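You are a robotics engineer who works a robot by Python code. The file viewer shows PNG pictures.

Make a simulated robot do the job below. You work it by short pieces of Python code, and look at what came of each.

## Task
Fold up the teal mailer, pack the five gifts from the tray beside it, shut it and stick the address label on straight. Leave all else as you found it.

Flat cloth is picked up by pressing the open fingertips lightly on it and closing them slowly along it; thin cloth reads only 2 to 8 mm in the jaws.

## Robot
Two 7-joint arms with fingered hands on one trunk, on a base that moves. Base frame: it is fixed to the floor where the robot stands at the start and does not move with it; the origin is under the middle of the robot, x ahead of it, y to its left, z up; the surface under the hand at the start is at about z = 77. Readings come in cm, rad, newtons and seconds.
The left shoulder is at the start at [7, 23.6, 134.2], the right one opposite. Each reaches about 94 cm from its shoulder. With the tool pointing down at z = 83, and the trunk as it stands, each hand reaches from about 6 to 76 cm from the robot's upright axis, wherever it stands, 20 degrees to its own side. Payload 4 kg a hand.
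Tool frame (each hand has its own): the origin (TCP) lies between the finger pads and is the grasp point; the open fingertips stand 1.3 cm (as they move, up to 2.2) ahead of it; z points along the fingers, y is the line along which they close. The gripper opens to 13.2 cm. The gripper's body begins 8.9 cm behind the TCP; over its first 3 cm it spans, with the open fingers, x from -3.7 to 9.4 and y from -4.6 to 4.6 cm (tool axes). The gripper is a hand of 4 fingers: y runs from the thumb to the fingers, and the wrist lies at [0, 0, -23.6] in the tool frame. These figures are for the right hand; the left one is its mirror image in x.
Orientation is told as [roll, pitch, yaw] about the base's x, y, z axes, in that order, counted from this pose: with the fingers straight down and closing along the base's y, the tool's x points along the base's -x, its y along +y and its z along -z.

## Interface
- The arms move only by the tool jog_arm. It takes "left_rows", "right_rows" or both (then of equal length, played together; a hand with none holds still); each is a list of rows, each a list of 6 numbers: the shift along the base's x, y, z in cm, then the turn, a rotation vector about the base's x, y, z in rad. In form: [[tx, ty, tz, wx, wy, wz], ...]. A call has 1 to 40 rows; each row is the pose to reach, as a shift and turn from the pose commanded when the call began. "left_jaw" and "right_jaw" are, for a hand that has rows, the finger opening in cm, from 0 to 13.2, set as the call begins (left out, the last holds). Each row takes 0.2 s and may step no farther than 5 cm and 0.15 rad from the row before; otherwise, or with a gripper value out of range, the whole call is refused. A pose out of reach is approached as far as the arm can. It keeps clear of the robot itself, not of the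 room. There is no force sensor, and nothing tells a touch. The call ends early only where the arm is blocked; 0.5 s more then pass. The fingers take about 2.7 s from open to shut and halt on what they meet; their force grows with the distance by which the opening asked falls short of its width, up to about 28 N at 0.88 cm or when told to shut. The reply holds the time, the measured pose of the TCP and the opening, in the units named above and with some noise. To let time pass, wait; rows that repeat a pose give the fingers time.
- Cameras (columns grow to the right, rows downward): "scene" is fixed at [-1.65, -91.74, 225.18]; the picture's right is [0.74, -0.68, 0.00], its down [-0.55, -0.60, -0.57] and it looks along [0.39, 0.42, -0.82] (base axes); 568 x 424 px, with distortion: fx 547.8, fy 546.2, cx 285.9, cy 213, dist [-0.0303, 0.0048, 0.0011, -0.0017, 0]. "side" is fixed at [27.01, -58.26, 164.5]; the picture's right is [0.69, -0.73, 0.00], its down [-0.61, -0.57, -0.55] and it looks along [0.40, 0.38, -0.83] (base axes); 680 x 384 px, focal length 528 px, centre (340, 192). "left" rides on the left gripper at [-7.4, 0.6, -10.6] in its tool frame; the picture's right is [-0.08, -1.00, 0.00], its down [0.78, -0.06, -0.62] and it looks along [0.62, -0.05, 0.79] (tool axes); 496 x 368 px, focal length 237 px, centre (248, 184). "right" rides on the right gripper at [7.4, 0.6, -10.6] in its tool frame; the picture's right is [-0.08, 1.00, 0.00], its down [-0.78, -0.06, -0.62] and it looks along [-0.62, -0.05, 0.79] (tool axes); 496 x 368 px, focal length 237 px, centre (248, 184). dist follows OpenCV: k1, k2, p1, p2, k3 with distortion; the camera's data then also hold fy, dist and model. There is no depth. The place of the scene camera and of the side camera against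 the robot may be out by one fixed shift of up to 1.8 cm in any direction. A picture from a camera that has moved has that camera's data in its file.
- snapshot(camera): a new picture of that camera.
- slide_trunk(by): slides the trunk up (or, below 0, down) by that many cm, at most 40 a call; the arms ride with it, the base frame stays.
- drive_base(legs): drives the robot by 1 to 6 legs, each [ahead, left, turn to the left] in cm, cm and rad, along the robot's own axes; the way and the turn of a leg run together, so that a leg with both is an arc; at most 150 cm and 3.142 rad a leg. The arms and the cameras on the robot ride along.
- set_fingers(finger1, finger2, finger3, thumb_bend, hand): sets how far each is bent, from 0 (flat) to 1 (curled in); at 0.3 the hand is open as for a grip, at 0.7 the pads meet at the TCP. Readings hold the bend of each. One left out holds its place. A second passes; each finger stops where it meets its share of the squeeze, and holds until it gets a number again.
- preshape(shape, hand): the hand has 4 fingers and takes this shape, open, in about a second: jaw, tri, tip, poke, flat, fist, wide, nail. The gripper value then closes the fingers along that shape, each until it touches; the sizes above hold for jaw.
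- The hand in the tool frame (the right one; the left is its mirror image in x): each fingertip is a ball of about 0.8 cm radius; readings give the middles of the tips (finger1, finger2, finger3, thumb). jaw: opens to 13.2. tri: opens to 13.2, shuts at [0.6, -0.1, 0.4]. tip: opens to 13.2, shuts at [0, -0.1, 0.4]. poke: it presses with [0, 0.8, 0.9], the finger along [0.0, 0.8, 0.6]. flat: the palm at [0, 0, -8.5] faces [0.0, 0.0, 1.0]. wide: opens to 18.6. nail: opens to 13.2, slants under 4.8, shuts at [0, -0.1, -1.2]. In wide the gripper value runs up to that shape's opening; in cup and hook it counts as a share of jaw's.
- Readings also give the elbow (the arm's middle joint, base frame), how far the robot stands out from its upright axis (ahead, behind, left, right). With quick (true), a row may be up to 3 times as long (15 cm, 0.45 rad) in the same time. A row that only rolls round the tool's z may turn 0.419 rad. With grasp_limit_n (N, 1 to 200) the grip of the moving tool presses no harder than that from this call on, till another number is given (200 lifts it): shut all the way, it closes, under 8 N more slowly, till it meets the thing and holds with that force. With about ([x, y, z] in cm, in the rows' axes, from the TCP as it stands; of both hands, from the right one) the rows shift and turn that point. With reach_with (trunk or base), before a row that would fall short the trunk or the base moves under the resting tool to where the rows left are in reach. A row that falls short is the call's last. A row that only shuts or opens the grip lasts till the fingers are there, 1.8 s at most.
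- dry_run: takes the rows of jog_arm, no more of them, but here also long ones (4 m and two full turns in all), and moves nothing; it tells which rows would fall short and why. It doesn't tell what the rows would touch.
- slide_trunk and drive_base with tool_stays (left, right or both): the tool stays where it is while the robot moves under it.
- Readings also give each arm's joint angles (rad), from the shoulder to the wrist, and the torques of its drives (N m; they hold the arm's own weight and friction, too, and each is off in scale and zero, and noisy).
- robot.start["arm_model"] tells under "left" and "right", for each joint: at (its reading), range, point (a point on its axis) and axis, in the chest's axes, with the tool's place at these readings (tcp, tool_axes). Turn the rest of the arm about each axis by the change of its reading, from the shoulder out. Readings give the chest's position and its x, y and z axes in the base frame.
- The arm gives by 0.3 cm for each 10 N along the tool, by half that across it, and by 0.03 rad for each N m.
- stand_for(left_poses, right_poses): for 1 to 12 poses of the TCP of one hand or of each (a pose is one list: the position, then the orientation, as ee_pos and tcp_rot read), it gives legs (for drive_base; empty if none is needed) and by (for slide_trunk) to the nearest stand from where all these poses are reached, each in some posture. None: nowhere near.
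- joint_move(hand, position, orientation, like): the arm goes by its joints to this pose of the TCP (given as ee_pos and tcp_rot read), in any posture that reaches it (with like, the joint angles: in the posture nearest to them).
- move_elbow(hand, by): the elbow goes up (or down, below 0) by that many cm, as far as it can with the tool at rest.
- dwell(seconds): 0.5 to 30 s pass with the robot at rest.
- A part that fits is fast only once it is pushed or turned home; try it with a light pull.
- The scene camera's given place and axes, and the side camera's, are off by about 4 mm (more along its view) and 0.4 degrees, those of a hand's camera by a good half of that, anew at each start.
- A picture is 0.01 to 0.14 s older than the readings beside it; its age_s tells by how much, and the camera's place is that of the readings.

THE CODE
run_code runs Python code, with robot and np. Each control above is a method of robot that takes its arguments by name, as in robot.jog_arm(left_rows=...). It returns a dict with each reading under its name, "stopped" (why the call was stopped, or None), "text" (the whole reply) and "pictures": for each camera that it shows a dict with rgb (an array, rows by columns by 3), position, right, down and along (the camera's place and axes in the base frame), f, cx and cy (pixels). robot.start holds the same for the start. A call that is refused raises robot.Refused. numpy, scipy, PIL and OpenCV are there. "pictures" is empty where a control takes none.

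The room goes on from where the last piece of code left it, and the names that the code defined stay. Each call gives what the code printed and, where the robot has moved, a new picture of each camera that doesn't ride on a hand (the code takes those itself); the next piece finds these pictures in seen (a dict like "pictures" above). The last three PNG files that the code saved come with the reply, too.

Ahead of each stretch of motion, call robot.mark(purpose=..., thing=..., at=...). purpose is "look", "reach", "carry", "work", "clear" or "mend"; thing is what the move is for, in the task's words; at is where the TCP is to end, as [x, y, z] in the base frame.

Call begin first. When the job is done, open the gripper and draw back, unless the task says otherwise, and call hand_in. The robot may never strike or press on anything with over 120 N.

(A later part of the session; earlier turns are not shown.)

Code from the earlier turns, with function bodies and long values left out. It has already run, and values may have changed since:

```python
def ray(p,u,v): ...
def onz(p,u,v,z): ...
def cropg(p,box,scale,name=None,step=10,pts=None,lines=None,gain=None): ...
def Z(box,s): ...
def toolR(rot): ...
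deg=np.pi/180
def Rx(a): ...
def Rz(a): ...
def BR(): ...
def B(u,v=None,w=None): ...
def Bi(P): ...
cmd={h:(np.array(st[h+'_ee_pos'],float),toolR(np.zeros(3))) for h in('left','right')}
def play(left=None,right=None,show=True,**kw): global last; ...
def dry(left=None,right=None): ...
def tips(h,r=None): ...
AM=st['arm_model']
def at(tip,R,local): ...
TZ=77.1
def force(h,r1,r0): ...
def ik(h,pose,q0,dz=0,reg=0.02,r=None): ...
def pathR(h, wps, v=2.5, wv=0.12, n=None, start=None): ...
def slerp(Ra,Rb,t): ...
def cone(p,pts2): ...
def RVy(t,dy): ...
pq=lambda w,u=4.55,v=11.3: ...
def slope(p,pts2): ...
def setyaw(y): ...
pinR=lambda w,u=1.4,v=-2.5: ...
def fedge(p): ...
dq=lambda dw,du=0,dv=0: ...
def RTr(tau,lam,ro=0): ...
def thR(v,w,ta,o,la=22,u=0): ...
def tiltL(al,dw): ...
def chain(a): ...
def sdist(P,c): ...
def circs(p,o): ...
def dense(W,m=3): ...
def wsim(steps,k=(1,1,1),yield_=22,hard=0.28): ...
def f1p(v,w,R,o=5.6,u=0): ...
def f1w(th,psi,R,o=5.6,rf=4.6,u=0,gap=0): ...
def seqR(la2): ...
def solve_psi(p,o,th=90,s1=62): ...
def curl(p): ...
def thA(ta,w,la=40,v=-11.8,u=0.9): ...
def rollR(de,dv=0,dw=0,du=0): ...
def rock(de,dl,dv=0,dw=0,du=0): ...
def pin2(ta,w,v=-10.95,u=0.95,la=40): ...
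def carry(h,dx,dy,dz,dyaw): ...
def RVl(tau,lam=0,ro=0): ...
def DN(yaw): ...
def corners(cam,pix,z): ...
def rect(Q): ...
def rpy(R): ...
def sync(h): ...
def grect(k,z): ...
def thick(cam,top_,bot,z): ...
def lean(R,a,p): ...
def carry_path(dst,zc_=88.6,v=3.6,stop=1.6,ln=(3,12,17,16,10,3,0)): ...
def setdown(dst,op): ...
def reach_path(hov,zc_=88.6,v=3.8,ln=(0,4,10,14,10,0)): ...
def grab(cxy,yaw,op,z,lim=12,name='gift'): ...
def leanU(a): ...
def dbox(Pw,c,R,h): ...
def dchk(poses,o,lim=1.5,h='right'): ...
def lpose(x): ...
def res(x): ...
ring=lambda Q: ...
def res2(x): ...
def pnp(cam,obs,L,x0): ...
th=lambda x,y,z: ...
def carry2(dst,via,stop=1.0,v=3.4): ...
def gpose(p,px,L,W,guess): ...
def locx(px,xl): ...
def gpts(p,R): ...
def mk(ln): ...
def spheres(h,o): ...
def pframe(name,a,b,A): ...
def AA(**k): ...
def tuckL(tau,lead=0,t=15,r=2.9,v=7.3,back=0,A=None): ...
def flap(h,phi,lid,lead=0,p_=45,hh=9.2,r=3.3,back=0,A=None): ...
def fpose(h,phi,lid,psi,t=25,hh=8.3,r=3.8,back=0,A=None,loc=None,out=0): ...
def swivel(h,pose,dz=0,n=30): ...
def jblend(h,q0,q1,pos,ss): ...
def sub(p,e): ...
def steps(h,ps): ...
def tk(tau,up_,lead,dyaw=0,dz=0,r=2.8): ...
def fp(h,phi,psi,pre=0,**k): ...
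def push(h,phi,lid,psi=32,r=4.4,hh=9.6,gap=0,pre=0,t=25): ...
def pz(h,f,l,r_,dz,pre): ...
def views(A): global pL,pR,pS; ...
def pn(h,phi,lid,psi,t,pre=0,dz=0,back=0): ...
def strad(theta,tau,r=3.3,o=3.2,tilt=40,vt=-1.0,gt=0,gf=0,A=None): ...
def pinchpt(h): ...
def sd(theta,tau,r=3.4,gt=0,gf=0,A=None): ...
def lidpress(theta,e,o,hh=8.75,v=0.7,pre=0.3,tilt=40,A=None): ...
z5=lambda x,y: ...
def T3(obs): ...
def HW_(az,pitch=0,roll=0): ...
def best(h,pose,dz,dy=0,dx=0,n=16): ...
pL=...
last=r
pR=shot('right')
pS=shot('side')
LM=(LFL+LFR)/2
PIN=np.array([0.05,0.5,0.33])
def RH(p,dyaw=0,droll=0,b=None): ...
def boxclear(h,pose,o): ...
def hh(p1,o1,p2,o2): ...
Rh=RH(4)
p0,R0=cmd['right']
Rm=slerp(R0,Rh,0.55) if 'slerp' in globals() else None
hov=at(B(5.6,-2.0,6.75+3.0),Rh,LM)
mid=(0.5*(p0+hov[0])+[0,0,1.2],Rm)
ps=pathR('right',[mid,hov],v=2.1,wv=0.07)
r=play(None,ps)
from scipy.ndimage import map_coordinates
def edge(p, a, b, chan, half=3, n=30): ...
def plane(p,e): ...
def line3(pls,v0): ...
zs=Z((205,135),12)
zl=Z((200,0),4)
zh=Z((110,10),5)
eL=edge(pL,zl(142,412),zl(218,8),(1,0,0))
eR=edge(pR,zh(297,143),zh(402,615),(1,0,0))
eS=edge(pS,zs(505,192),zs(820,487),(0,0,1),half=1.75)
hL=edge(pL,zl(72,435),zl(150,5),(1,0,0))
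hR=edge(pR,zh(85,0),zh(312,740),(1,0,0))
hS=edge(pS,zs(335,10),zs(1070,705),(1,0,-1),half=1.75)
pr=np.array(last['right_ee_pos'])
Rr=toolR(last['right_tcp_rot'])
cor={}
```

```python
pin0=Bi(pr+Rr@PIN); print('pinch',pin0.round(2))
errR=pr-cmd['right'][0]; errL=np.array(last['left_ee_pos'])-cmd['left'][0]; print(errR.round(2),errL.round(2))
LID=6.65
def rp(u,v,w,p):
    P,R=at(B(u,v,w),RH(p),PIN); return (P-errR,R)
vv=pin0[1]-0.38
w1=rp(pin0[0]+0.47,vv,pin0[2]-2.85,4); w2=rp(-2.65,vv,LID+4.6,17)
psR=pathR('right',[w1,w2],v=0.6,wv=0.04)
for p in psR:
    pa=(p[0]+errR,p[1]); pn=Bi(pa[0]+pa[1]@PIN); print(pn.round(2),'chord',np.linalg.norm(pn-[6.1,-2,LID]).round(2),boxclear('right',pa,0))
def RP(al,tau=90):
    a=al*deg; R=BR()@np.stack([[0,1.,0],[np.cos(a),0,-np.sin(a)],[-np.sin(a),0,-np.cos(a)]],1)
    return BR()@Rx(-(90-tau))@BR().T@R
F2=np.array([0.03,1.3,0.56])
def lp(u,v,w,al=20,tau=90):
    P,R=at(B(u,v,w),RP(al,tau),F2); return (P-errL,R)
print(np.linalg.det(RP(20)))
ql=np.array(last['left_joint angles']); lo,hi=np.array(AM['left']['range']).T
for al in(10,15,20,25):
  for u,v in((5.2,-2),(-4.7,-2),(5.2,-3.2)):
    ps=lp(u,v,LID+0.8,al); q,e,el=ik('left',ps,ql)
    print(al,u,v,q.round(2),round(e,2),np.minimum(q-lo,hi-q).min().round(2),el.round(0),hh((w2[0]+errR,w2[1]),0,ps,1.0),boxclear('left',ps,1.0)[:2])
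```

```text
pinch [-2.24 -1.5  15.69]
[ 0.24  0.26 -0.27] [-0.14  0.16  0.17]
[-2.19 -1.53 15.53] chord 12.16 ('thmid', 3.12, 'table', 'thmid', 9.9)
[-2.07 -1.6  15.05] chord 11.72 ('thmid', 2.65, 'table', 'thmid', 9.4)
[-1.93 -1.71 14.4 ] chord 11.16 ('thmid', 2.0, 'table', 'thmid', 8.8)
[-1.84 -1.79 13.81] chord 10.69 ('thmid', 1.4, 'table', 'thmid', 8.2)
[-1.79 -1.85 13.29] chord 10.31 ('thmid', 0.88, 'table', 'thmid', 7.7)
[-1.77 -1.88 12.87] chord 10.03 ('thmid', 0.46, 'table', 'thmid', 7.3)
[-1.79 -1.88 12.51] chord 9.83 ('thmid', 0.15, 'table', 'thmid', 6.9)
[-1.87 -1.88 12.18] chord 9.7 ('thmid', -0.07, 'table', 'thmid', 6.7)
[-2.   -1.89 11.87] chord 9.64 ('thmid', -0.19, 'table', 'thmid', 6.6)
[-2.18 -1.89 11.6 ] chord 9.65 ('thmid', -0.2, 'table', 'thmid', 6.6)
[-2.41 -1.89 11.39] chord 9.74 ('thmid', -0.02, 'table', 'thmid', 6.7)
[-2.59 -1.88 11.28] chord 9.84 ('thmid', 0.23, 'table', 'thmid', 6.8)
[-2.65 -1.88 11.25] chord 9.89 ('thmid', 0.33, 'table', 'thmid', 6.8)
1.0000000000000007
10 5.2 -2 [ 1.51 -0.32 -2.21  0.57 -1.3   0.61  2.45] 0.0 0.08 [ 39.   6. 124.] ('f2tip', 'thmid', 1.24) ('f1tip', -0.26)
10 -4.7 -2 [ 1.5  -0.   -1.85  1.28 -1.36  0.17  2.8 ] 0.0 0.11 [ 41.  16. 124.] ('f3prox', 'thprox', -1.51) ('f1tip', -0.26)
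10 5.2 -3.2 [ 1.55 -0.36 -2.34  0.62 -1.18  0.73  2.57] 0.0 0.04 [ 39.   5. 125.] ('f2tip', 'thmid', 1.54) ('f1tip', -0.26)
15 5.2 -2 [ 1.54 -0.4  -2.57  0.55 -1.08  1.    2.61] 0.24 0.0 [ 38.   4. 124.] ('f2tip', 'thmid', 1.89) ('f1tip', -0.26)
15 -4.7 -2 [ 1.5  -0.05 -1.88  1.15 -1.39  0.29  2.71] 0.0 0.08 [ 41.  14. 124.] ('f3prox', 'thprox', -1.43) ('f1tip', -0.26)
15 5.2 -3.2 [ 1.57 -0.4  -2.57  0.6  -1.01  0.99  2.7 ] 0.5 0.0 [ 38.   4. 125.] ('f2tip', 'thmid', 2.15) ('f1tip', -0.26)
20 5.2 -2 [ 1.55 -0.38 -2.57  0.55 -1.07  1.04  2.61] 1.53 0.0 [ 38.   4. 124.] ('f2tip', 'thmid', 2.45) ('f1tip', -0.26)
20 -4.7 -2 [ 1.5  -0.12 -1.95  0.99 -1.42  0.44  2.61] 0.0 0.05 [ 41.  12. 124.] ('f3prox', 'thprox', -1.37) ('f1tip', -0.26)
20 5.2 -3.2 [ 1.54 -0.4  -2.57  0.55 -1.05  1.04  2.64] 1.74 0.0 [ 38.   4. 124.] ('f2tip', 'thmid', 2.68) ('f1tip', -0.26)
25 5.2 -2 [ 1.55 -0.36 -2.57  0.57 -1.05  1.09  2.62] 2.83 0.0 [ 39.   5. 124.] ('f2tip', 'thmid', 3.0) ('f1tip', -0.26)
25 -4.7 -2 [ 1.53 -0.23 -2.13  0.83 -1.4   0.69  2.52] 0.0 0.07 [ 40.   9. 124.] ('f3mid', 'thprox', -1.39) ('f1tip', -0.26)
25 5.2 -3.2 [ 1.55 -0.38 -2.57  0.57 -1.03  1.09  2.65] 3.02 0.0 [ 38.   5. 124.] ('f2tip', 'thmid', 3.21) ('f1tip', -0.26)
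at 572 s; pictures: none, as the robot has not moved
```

```python
F2=np.array([0.0,0.82,0.5])
w1=rp(pin0[0]+0.47,vv,pin0[2]-2.8,4.5); w15=rp(-2.0,vv,LID+5.65,11); w2=rp(-2.4,vv,LID+4.8,17.5)
psR=pathR('right',[w1,w15,w2],v=0.6,wv=0.045)
for p in psR:
    pa=(p[0]+errR,p[1]); pn=Bi(pa[0]+pa[1]@PIN); print(pn.round(2),'chord',np.linalg.norm(pn-[6.1,-2,LID]).round(2),boxclear('right',pa,0)[:2])
for al,tau in((0,90),(4,90),(7,90),(4,87)):
  for u,v in((5.4,-2),(5.4,-3.2),(0,-2),(-4.7,-0.8),(-4.7,-3.2)):
    ps=lp(u,v,LID+0.8,al,tau); q,e,el=ik('left',ps,ql)
    print(al,tau,u,v,q.round(2),round(e,2),np.minimum(q-lo,hi-q).min().round(2),el.round(0),hh((w2[0]+errR,w2[1]),0,(ps[0]+errL,ps[1]),0) if u>5 else '')
```

```text
[-2.19 -1.53 15.5 ] chord 12.14 ('thmid', 3.1)
[-2.05 -1.62 14.97] chord 11.66 ('thmid', 2.57)
[-1.91 -1.72 14.28] chord 11.07 ('thmid', 1.88)
[-1.82 -1.81 13.68] chord 10.6 ('thmid', 1.29)
[-1.78 -1.86 13.2 ] chord 10.25 ('thmid', 0.82)
[-1.77 -1.88 12.85] chord 10.02 ('thmid', 0.49)
[-1.83 -1.88 12.61] chord 9.92 ('thmid', 0.43)
[-1.95 -1.88 12.4 ] chord 9.89 ('thmid', 0.51)
[-2.08 -1.88 12.12] chord 9.84 ('thmid', 0.49)
[-2.23 -1.88 11.79] chord 9.79 ('thmid', 0.44)
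[-2.36 -1.88 11.54] chord 9.77 ('thmid', 0.44)
[-2.4  -1.88 11.45] chord 9.76 ('thmid', 0.44)
0 90 5.4 -2 [ 1.51 -0.12 -1.93  0.94 -1.26  0.15  2.6 ] 0.0 0.2 [ 41.  12. 124.] ('f2tip', 'thmid', 0.53)
0 90 5.4 -3.2 [ 1.51 -0.16 -1.93  0.9  -1.27  0.16  2.6 ] 0.0 0.2 [ 41.  11. 124.] ('f2tip', 'thmid', 0.83)
0 90 0 -2 [ 1.5  -0.   -1.86  1.26 -1.29  0.02  2.78] 0.0 0.17 [ 41.  16. 124.] 
0 90 -4.7 -0.8 [ 1.5   0.09 -1.84  1.5  -1.31 -0.06  2.92] 0.0 0.08 [ 42.  19. 124.] 
0 90 -4.7 -3.2 [ 1.49  0.02 -1.84  1.44 -1.31 -0.05  2.93] 0.0 0.07 [ 42.  17. 124.] 
4 90 5.4 -2 [ 1.52 -0.19 -2.01  0.8  -1.28  0.3   2.54] 0.0 0.19 [ 40.  10. 124.] ('f2tip', 'thmid', 0.94)
4 90 5.4 -3.2 [ 1.52 -0.23 -2.04  0.75 -1.27  0.34  2.54] 0.0 0.17 [ 40.   8. 124.] ('f2tip', 'thmid', 1.2)
4 90 0 -2 [ 1.51 -0.04 -1.88  1.16 -1.31  0.12  2.72] 0.0 0.15 [ 41.  15. 124.] 
4 90 -4.7 -0.8 [ 1.5   0.07 -1.84  1.42 -1.33  0.03  2.87] 0.0 0.13 [ 42.  18. 124.] 
4 90 -4.7 -3.2 [ 1.49  0.   -1.84  1.36 -1.33  0.04  2.88] 0.0 0.13 [ 41.  16. 124.] 
7 90 5.4 -2 [ 1.51 -0.27 -2.09  0.64 -1.3   0.44  2.46] 0.0 0.14 [ 39.   7. 124.] ('f2tip', 'thmid', 1.27)
7 90 5.4 -3.2 [ 1.49 -0.33 -2.1   0.55 -1.32  0.46  2.43] 0.0 0.08 [ 39.   5. 123.] ('f2tip', 'thmid', 1.51)
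7 90 0 -2 [ 1.51 -0.07 -1.9   1.07 -1.33  0.2   2.67] 0.0 0.14 [ 41.  14. 124.] 
7 90 -4.7 -0.8 [ 1.5   0.05 -1.85  1.36 -1.34  0.1   2.82] 0.0 0.13 [ 42.  18. 124.] 
7 90 -4.7 -3.2 [ 1.49 -0.02 -1.84  1.29 -1.35  0.1   2.83] 0.0 0.12 [ 41.  15. 124.] 
4 87 5.4 -2 [ 1.52 -0.13 -1.97  0.87 -1.24  0.29  2.55] 0.0 0.22 [ 41.  12. 124.] ('f2tip', 'thmid', 0.94)
4 87 5.4 -3.2 [ 1.5  -0.17 -1.96  0.81 -1.26  0.28  2.53] 0.0 0.21 [ 40.  10. 124.] ('f2tip', 'thmid', 1.11)
4 87 0 -2 [ 1.5   0.01 -1.85  1.2  -1.28  0.11  2.71] 0.0 0.19 [ 42.  17. 124.] 
4 87 -4.7 -0.8 [ 1.49  0.12 -1.82  1.46 -1.29  0.02  2.85] 0.0 0.15 [ 42.  20. 123.] 
4 87 -4.7 -3.2 [ 1.48  0.05 -1.82  1.4  -1.29  0.03  2.86] 0.0 0.14 [ 42.  18. 123.]
at 572 s; pictures: none, as the robot has not moved
```

```python
hovL=lp(6.3,-2.0,LID+3.0,5,89)
midL=(B(6.2,2.6,13.0),slerp(cmd['left'][1],hovL[1],0.55))
psL=pathR('left',[midL,hovL],v=1.1,wv=0.065)
psL=[cmd['left']]*3+psL
n=max(len(psL),len(psR)); PR=psR+[psR[-1]]*(n-len(psR))
for i in range(n):
    a_=(PR[i][0]+errR,PR[i][1]); b_=(psL[i][0]+errL,psL[i][1]); nm,S=spheres('left',0.3); P=Bi(b_[0]+S[:,:3]@b_[1].T)
    pn=Bi(a_[0]+a_[1]@PIN); fe=np.array([6.1,-2,max(LID,pn[2]-6.2)])
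    # label as a tent: level for 3 cm, then down to the far edge
    uu=P[:,0]; top=np.where(uu<pn[0]+3.5,pn[2]-0.5,pn[2]-0.5+(fe[2]-pn[2]+0.5)*(uu-pn[0]-3.5)/(6.1-pn[0]-3.5))
    m=(np.abs(P[:,1]+2)<3.9+S[:,3])&(uu<6.9)&(uu>pn[0]-2)
    print(i,Bi(b_[0]).round(1),hh(a_,0,b_,0.3),'over label',(P[m,2]-S[m,3]-top[m]).min().round(1) if m.any() else None)
r=dry(psL,PR)
```

```text
0 [ 3.9  7.7 14.2] ('f1tip', 'thdist', 6.33) over label None
1 [ 3.9  7.7 14.2] ('f1tip', 'thdist', 6.27) over label None
2 [ 3.9  7.7 14.2] ('f1tip', 'thtip', 6.23) over label None
3 [ 4.   7.5 14.2] ('f1tip', 'thtip', 6.17) over label None
4 [ 4.4  6.9 14.1] ('f1tip', 'thtip', 6.0) over label None
5 [ 4.9  6.1 14. ] ('f1tip', 'thdist', 5.75) over label None
6 [ 5.4  5.3 13.9] ('f1tip', 'thdist', 5.5) over label None
7 [ 5.7  4.4 13.7] ('f1dist', 'thmid', 5.2) over label 7.6
8 [ 5.9  3.6 13.4] ('f1dist', 'thmid', 4.83) over label None
9 [ 6.1  2.7 13.1] ('f1dist', 'thmid', 4.55) over label 4.1
10 [ 6.1  1.8 12.8] ('f1dist', 'thmid', 4.24) over label 3.9
11 [ 6.1  0.8 12.3] ('f1dist', 'thmid', 3.85) over label 3.4
12 [ 6.  -0.1 11.6] ('f1dist', 'thmid', 3.48) over label 2.7
13 [ 5.8 -1.1 10.9] ('f1dist', 'thmid', 3.26) over label 1.8
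14 [ 5.6 -1.8 10.4] ('f2dist', 'thmid', 2.89) over label 1.1
15 [ 5.5 -2.  10.2] ('f2dist', 'thmid', 2.76) over label 0.9
every row is in reach
left fingertips at the last pose, as now bent (base frame): [[60.0, -11.5, 86.6], [60.2, -9.2, 86.7], [60.3, -6.9, 86.6], [57.4, -9.0, 87.0]]
right fingertips at the last pose, as now bent (base frame): [[51.6, -6.3, 88.9], [51.3, -8.5, 89.1], [50.6, -10.7, 89.5], [50.4, -8.5, 88.2]]
at 572 s; pictures: scene, side
```

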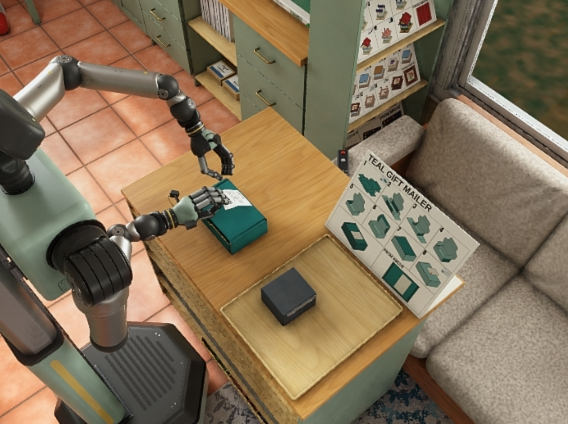

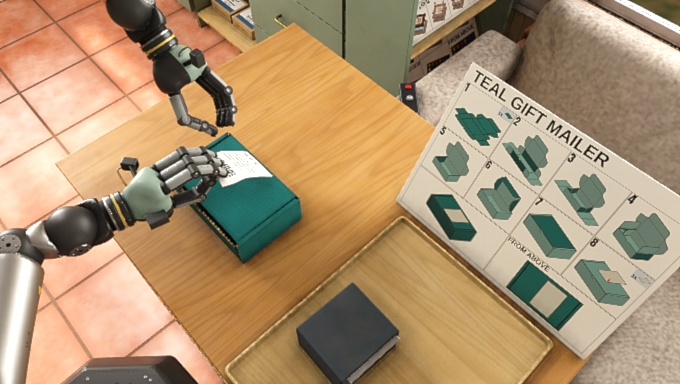

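```python
robot.mark(purpose='carry',thing='address label',at=[float(x) for x in PR[-1][0]])
rA=last
r=play(psL,PR,left_jaw=0.2)
print(r['right_fingertips'],r['right_bend'],r['left_fingertips'])
views(None)
```

```text
left pos [59.02 -9.07 87.28] err [0.02 0.07 0.13] roterr [-0.004  0.003 -0.007] w 0.01 box [ 5.69 -2.07 10.18]
   q [1.566, -0.175, -2.005, 0.812, -1.293, 0.363, 2.52] tau [24.87, 0.38, 6.31, -2.97, -0.31, 0.06, 0.2]
right pos [50.5  -8.5  88.31] err [ 0.26  0.1  -0.14] roterr [-0.005 -0.005  0.008] w 1.14 box [-2.85 -2.05 11.21]
   q [-0.155, -0.115, -0.93, 1.777, 1.223, -0.188, -0.389] tau [4.41, -9.46, -0.64, 6.46, -0.21, 0.57, 0.02]
['clock: 576.3', "left joints allow a turn about the tool's z of: [5.934, -0.524]", "right joints allow a turn about the tool's z of: [0.0, -2.618]"]
[[2.33, 0.95, 0.33], [0.01, 0.97, 0.59], [-2.29, 0.99, 0.42], [0.05, -0.23, -0.01]] [0.69, 0.68, 0.69, 0.74] [[-2.27, -0.3, 0.16], [-0.04, 0.91, 0.71], [2.35, -0.29, 0.15], [0.04, -0.34, 0.26]]
at 579 s; pictures: scene, side, a.png, b.png, c.png
```

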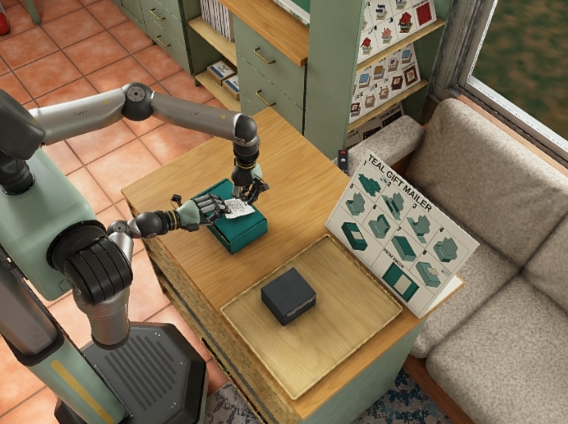

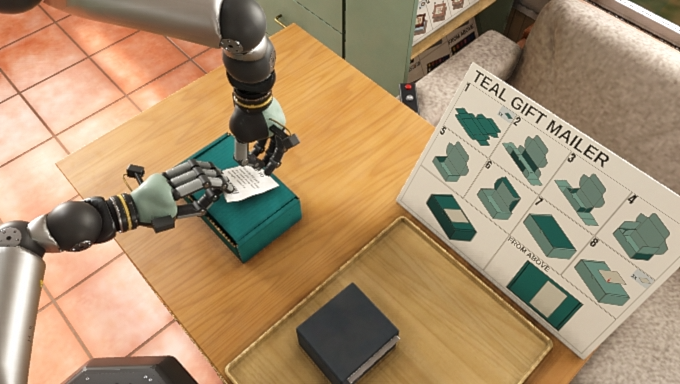

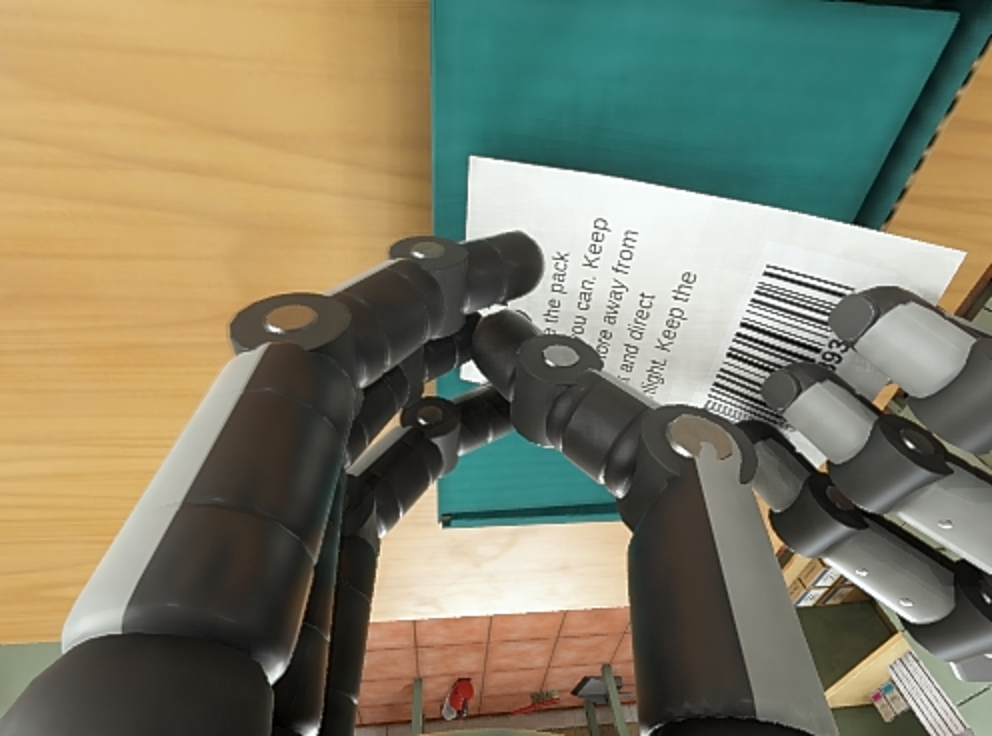

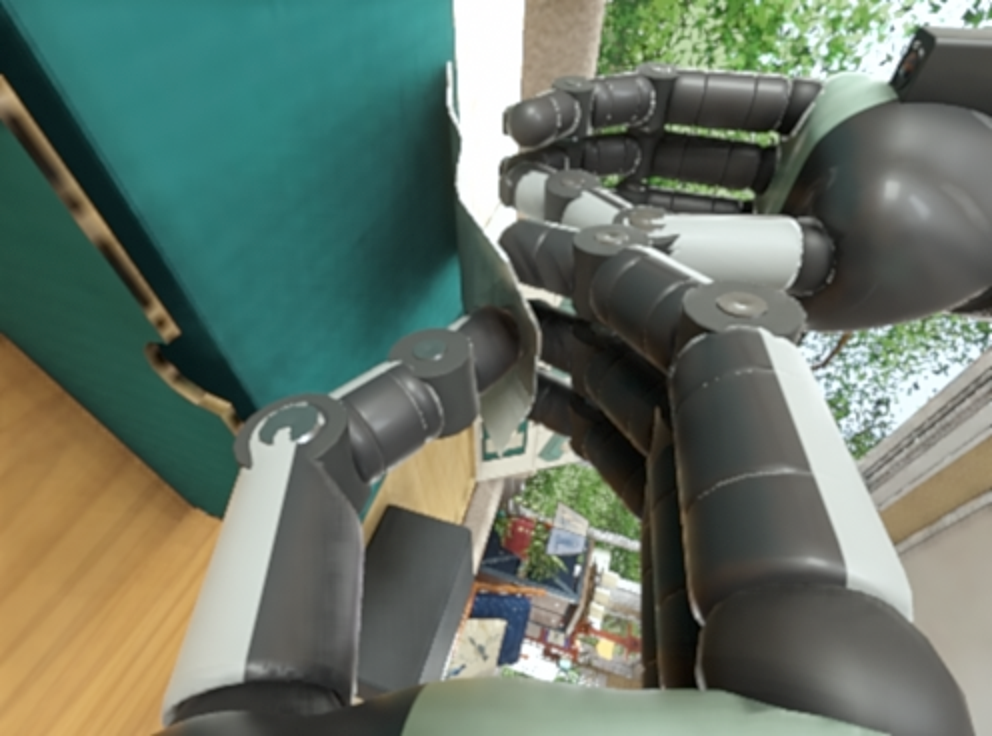

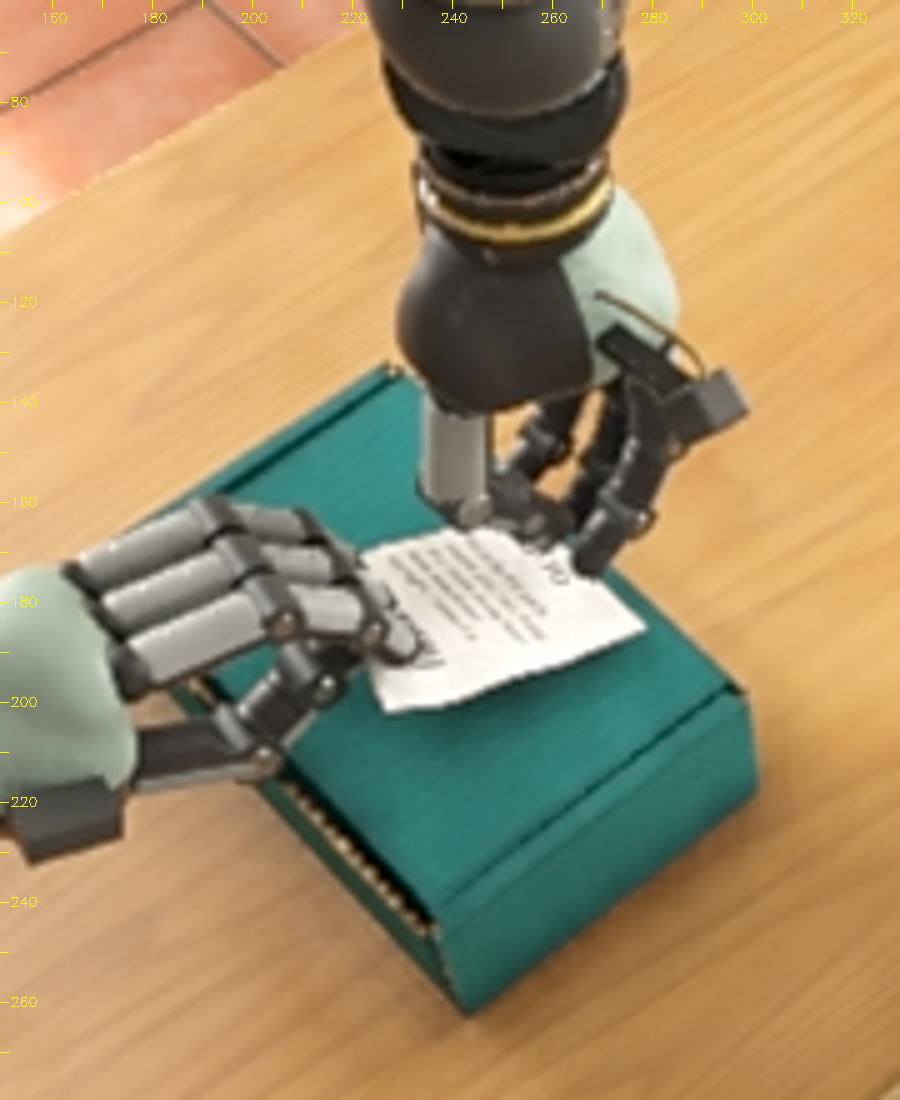

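```python
cropg(pL,(200,50,400,280),5,'a.png',step=10)
cropg(pR,(190,10,290,200),6,'b.png',step=10,gain=0.9)
cropg(pS,(215,150,300,215),12,'c.png',step=10)
eL=edge(pL,(234.6,79),(232.8,117),(1,0,0)); hL=edge(pL,(215.2,2),(217.2,116),(1,0,-1),half=2); print(eL,hL)
hL2=edge(pL,(218.5,240),(219,256),(1,0,-1),half=2); print(hL2)
for w in(6.45,6.65,6.85):
    z=TZ+w
    a_,b_=Bi(onz(pL,*eL[0],z)),Bi(onz(pL,*eL[1],z)); c_,d_=Bi(onz(pL,*hL[0],z)),Bi(onz(pL,*hL[1],z))
    print(w,a_.round(2),b_.round(2),np.degrees(np.arctan2(-(b_-a_)[0],(b_-a_)[1])).round(2),'hinge',c_.round(2),d_.round(2),np.degrees(np.arctan2(-(d_-c_)[0],(d_-c_)[1])).round(2))
print(TZ)
```

```text
(array([234.114,  78.98 ]), array([232.548, 116.99 ]), 0.18) (array([214.516,   2.009]), array([216.048, 116.015]), 0.03)
(array([218.243, 240.003]), array([218.41 , 256.006]), 0.03)
6.45 [ 6.31 -5.78  6.45] [ 6.34 -3.62  6.45] -0.63 hinge [ 7.32 -9.08  6.45] [ 7.32 -3.65  6.45] -0.01
6.65 [ 6.32 -5.83  6.65] [ 6.35 -3.7   6.65] -0.63 hinge [ 7.32 -9.09  6.65] [ 7.32 -3.73  6.65] -0.01
6.85 [ 6.33 -5.88  6.85] [ 6.36 -3.78  6.85] -0.63 hinge [ 7.32 -9.09  6.85] [ 7.32 -3.81  6.85] -0.01
77.1
at 579 s; pictures: a.png, b.png, c.png
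```

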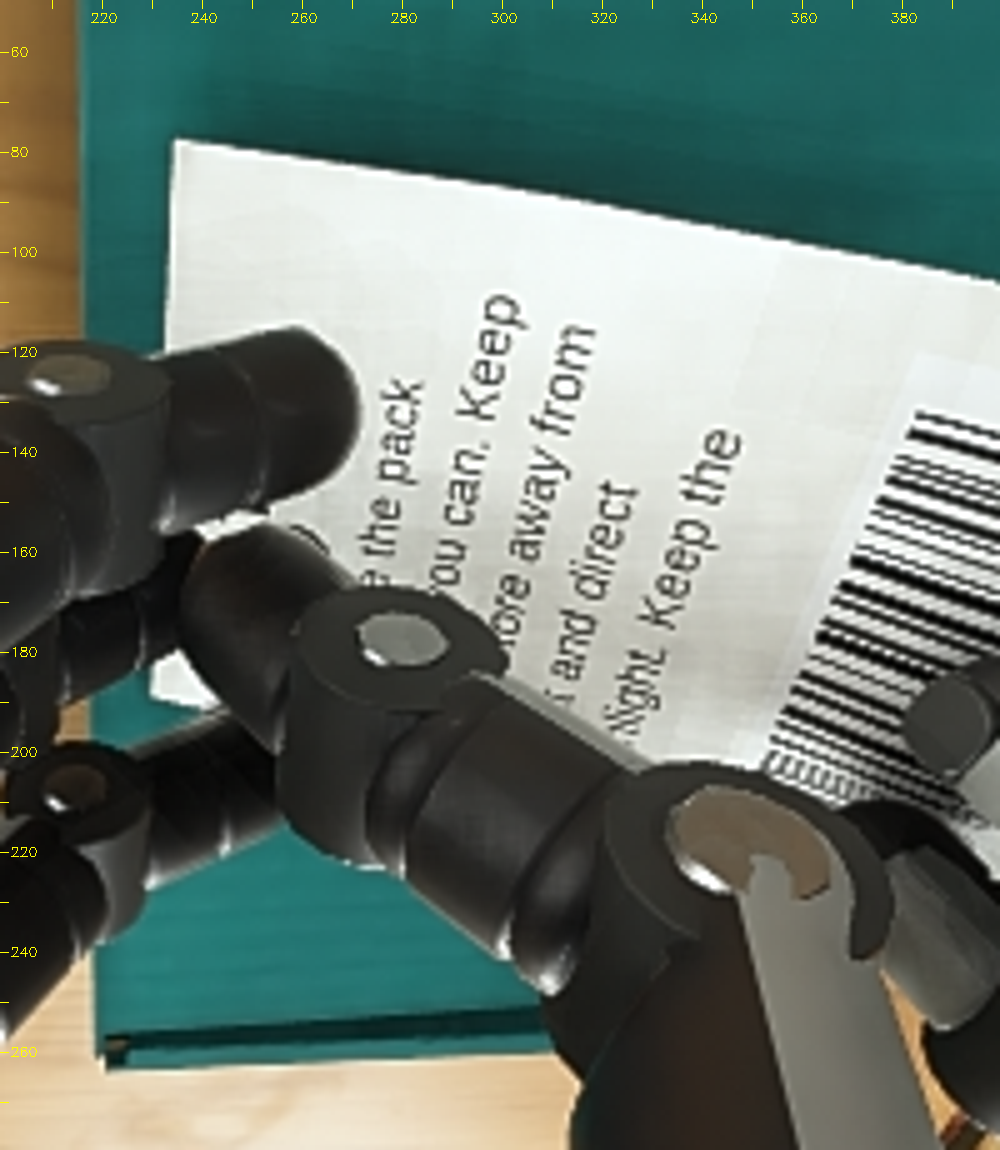

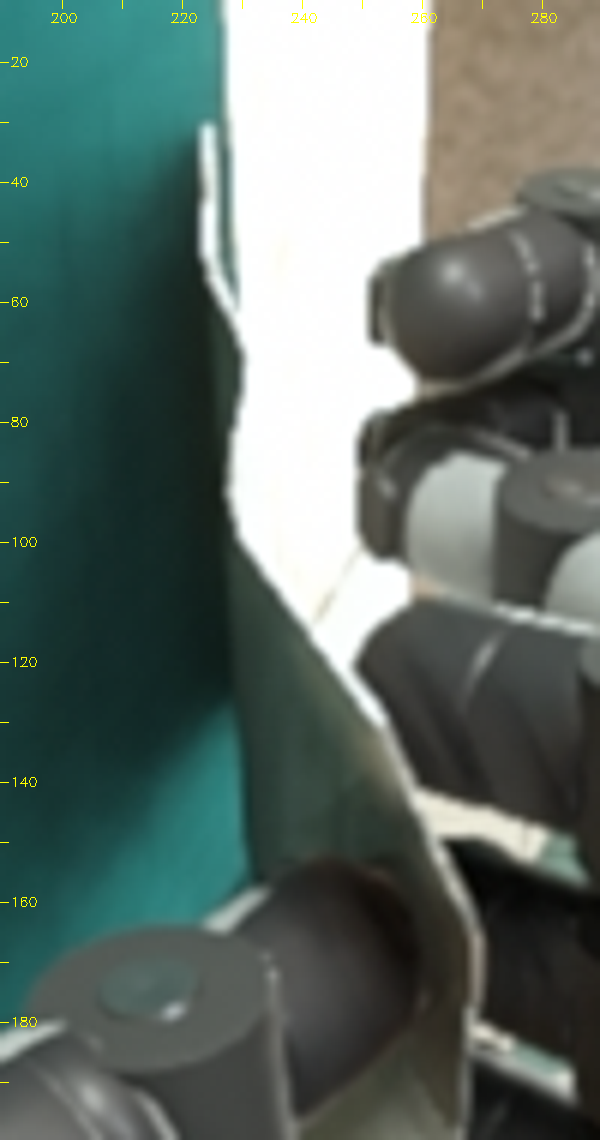

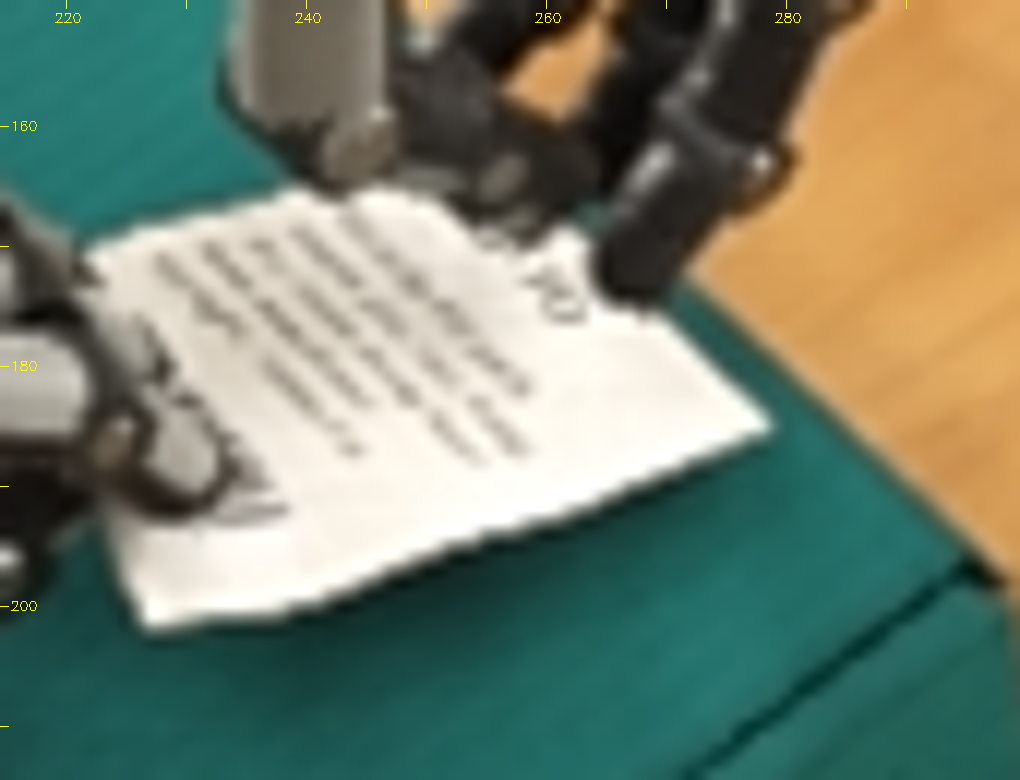

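```python
errL=np.array(last['left_ee_pos'])-cmd['left'][0]; errR=np.array(last['right_ee_pos'])-cmd['right'][0]
F2=np.array([0.0,1.15,0.54])
pinL=lp(5.55,-2.0,LID+0.8-0.15,6,89.5)
psL=pathR('left',[lp(5.6,-2.0,LID+1.7,6,89.5),pinL],v=0.42,wv=0.05)
r2=(cmd['right'][0]+BR()@[0.25,0,0],cmd['right'][1])
psR=pathR('right',[r2],n=len(psL)-2)
print(len(psL),hh((r2[0]+errR,r2[1]),0,(pinL[0]+errL,pinL[1]),0.7),boxclear('right',(r2[0]+errR,r2[1]),0))
d=dry(psL,psR)
if 'every row is in reach' in d['text']:
    robot.mark(purpose='work',thing='address label',at=[float(x) for x in pinL[0]])
    r0=last
    r=play(psL,psR,left_jaw=0.75)
    print(r['left_fingertips'],Bi(tips('left')).round(2),force('left',r,r0).round(1),force('right',r,r0).round(1))
    views(None)
```

```text
8 ('f2tip', 'thmid', 0.5) ('thmid', 0.47, 'table', 'thmid', 7.2)
every row is in reach
left fingertips at the last pose, as now bent (base frame): [[57.3, -11.2, 84.9], [58.5, -9.0, 84.3], [57.6, -6.7, 84.8], [57.4, -8.9, 84.9]]
right fingertips at the last pose, as now bent (base frame): [[51.9, -6.3, 88.9], [51.6, -8.6, 89.1], [50.9, -10.7, 89.5], [50.6, -8.5, 88.2]]
left pos [57.75 -8.89 85.36] err [-0.03  0.09  0.43] roterr [-0.004  0.001 -0.006] w 0.69 box [ 4.41 -1.97  8.26]
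   q [1.532, -0.169, -2.004, 0.829, -1.288, 0.335, 2.536] tau [20.89, -0.19, 5.84, -2.15, 0.09, 0.04, 0.17]
right pos [50.83 -8.38 88.27] err [ 0.34  0.24 -0.18] roterr [-0.008 -0.004  0.007] w 1.14 box [-2.53 -1.91 11.17]
   q [-0.127, -0.103, -0.949, 1.766, 1.25, -0.209, -0.379] tau [5.3, -9.35, -0.51, 6.64, -0.23, 0.73, 0.07]
['clock: 582.6', "left joints allow a turn about the tool's z of: [5.934, -0.524]", "right joints allow a turn about the tool's z of: [0.0, -2.618]"]
[[-2.35, 1.12, 0.55], [0.02, 1.09, 0.47], [2.23, 1.13, 0.45], [0.08, -1.28, 0.44]] [[ 5.45 -4.34  7.63]
 [ 5.45 -1.97  7.68]
 [ 5.5   0.24  7.67]
 [ 3.09 -1.89  7.96]] [0.2 1.4 7.4] [-1.3  0.4 -0.4]
at 583 s; pictures: scene, side, a.png, b.png, c.png
```

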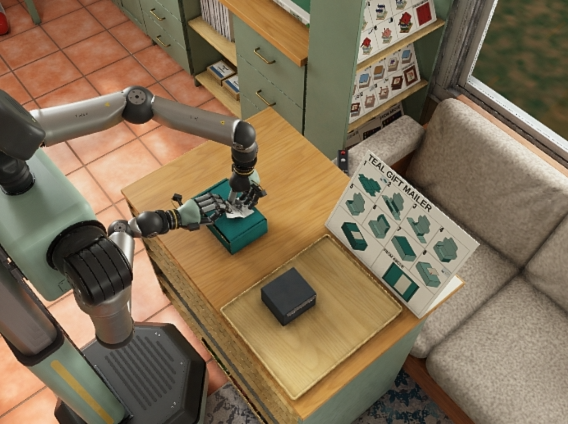

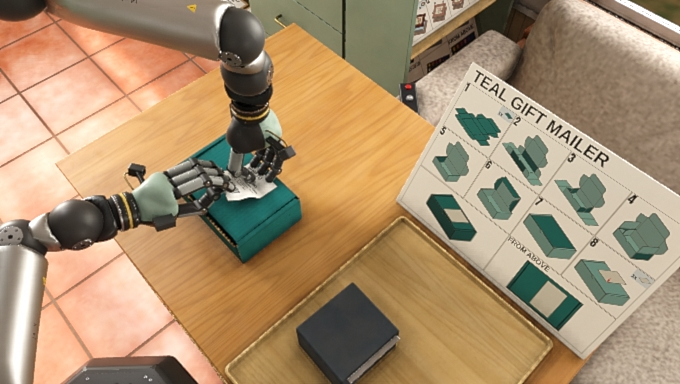

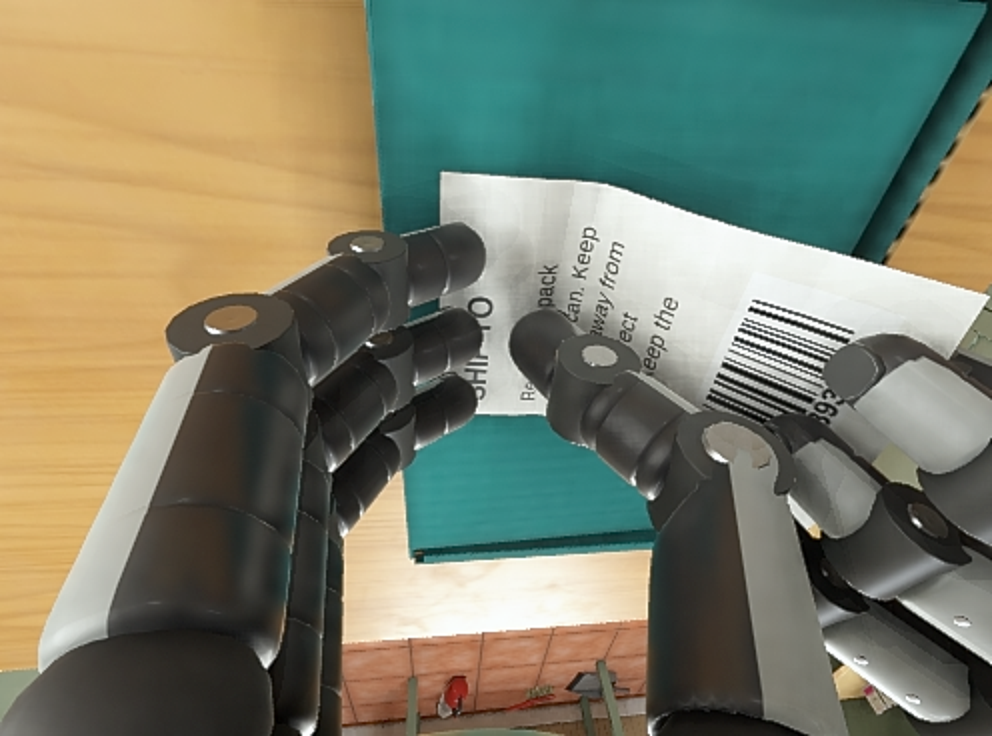

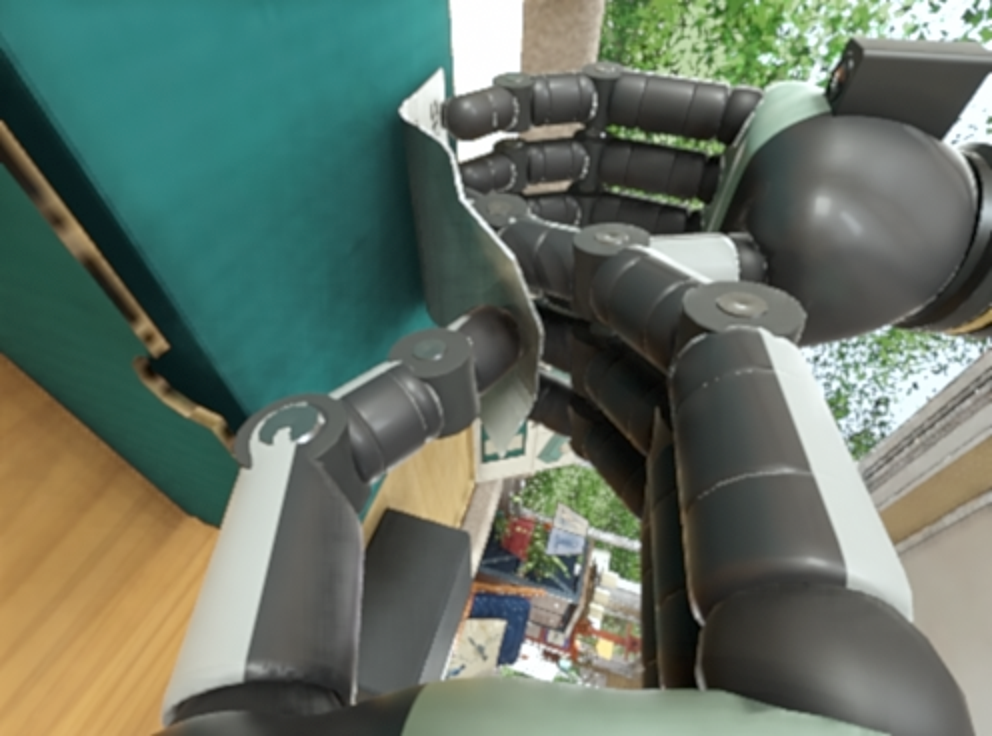

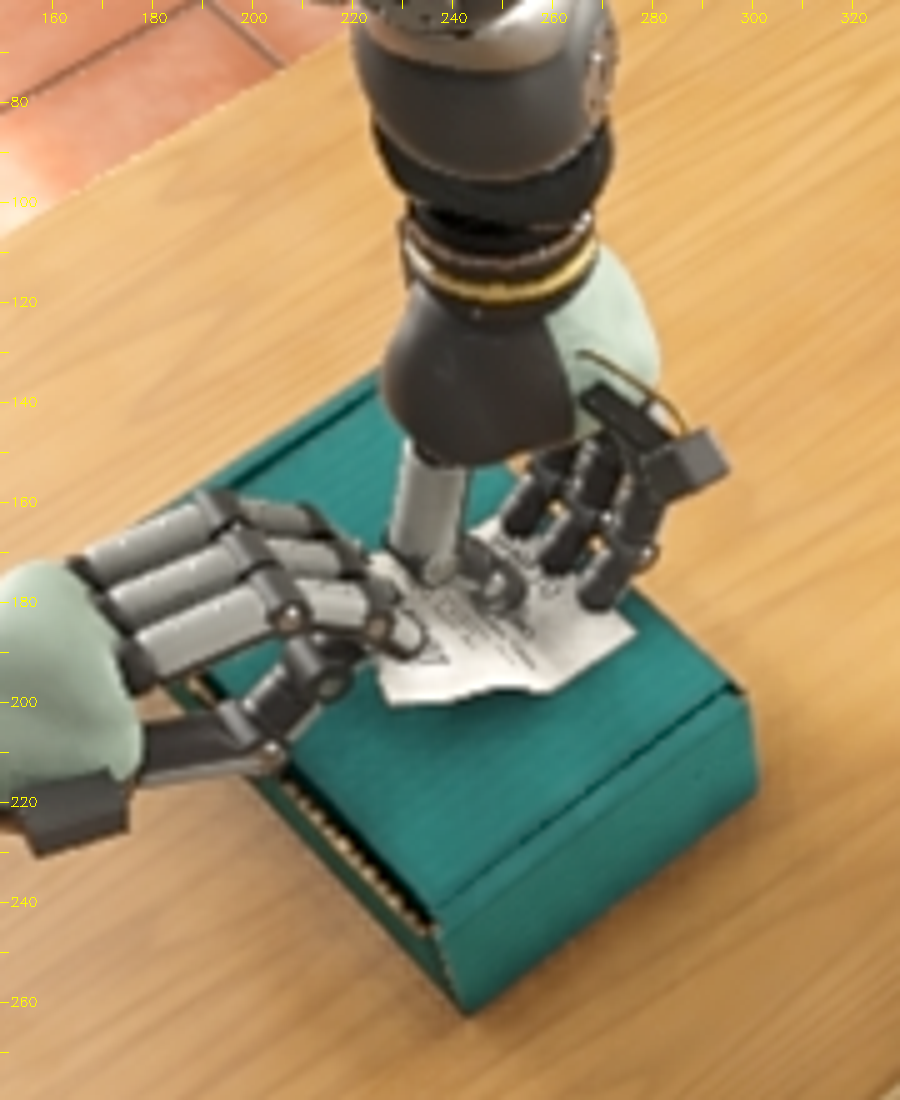

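```python
cropg(pL,(170,60,340,230),6,'a.png',step=10)
hL=edge(pL,(183,2),(191,112),(1,0,-1),half=2.5); eL=edge(pL,(220.3,87),(220,113),(1,0,0),half=2.5); sL=edge(pL,(223,86),(285,90),(1,0,0),half=2.5); s2=edge(pL,(240,207),(272,207),(1,0,0),half=2.5)
print(hL,eL,sL,s2)
z=TZ+6.7
for nm,e in(('hinge',hL),('far',eL),('right side',sL),('left side',s2)):
    a_,b_=Bi(onz(pL,*e[0],z)),Bi(onz(pL,*e[1],z)); d=b_-a_; print(nm,a_.round(2),b_.round(2),((np.degrees(np.arctan2(d[1],d[0]))+45)%90-45).round(2))
```

```text
(array([182.007,   2.08 ]), array([190.857, 112.012]), 0.1) (array([219.593,  86.996]), array([219.448, 112.997]), 0.06) (array([223.03,  85.58]), array([285.001,  89.984]), 0.17) (array([240.   , 206.777]), array([271.999, 206.719]), 0.22)
hinge [ 7.22 -8.89  6.7 ] [ 7.21 -4.58  6.7 ] 0.07
far [ 5.8  -5.82  6.7 ] [ 5.82 -4.57  6.7 ] -0.52
right side [ 5.64 -5.89  6.7 ] [ 2.65 -5.8   6.7 ] -1.7
left side [4.47 1.9  6.7 ] [2.26 1.96 6.7 ] -1.73
at 583 s; pictures: a.png
```

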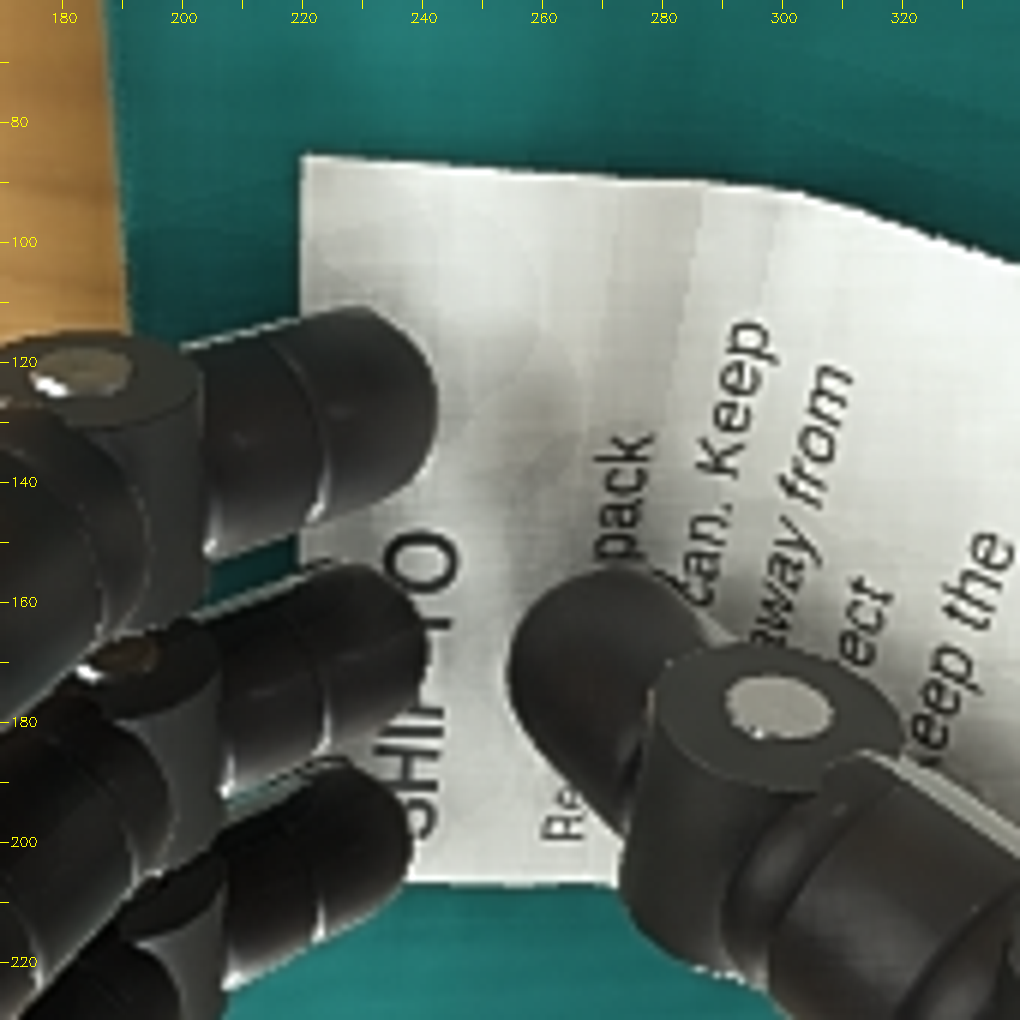

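```python
errR=np.array(last['right_ee_pos'])-cmd['right'][0]
p0,R0=cmd['right']; aL=(np.array(last['left_ee_pos']),toolR(last['left_tcp_rot']))
b0=Bi(p0)
wps=[(B(b0+[-2.2,0,0.15]),R0),(B(b0+[-5.5,-1.5,1.0]),Rz(3)@R0),(B(-11.5,-19,16),HW_(8,18))]
psR=pathR('right',wps,v=1.6,wv=0.06)
for o in(0.75,1.0,1.3): print(o,hh((p0+errR,R0),o,aL,0.7),boxclear('right',(p0+errR,R0),o)[:2])
for p in psR: print(Bi(p[0]).round(1),hh((p[0]+errR,p[1]),1.0,aL,0.7),boxclear('right',(p[0]+errR,p[1]),1.0)[:2])
print(hh(psR[-1],1.0,lp(-5.4,-3.3,LID+0.3,3,89.5),0.7))
d=dry(None,psR)
```

```text
0.75 ('f2tip', 'thmid', 0.27) ('thmid', 0.25)
1.0 ('f2tip', 'thmid', 0.19) ('thmid', 0.19)
1.3 ('f2tip', 'thmid', 0.11) ('thmid', 0.13)
[-3.2 -2.1 11.4] ('f2tip', 'thmid', 0.55) ('thmid', 0.36)
[-4.3 -2.1 11.4] ('f2tip', 'thmid', 1.6) ('thmid', 0.84)
[-5.9 -2.3 11.6] ('f2tip', 'thmid', 3.13) ('thmid', 1.55)
[-7.5 -3.  12. ] ('f1tip', 'thmid', 4.56) ('thdist', 2.44)
[-8.5 -3.8 12.4] ('f1tip', 'thmid', 5.49) ('thdist', 3.09)
[-9.1 -4.7 12.8] ('f1tip', 'thmid', 6.17) ('thtip', 3.61)
[-9.7 -5.7 13.1] ('f1tip', 'thmid', 6.92) ('thtip', 4.15)
[-10.2  -6.9  13.5] ('f1tip', 'thmid', 7.74) ('thtip', 4.69)
[-10.6  -8.2  13.9] ('f1tip', 'thmid', 8.66) ('thtip', 5.21)
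[-11.   -9.7  14.2] ('f1tip', 'thmid', 9.7) ('thtip', 5.7)
[-11.3 -11.3  14.6] ('f1tip', 'thmid', 10.85) ('thtip', 6.17)
[-11.5 -13.1  15. ] ('f1tip', 'thmid', 12.14) ('thtip', 6.88)
[-11.6 -15.   15.3] ('f1tip', 'thmid', 13.57) ('thtip', 7.93)
[-11.6 -17.   15.7] ('f1tip', 'body', 14.88) ('thtip', 9.28)
[-11.5 -18.5  15.9] ('f1tip', 'cam', 15.38) ('thtip', 10.36)
[-11.5 -19.   16. ] ('f1tip', 'cam', 15.55) ('thtip', 10.75)
('f1tip', 'cam', 5.36)
every row is in reach
right fingertips at the last pose, as now bent (base frame): [[41.3, -22.3, 93.8], [41.8, -24.6, 93.8], [42.0, -26.9, 93.8], [40.9, -24.7, 92.8]]
at 583 s; pictures: scene, side
```

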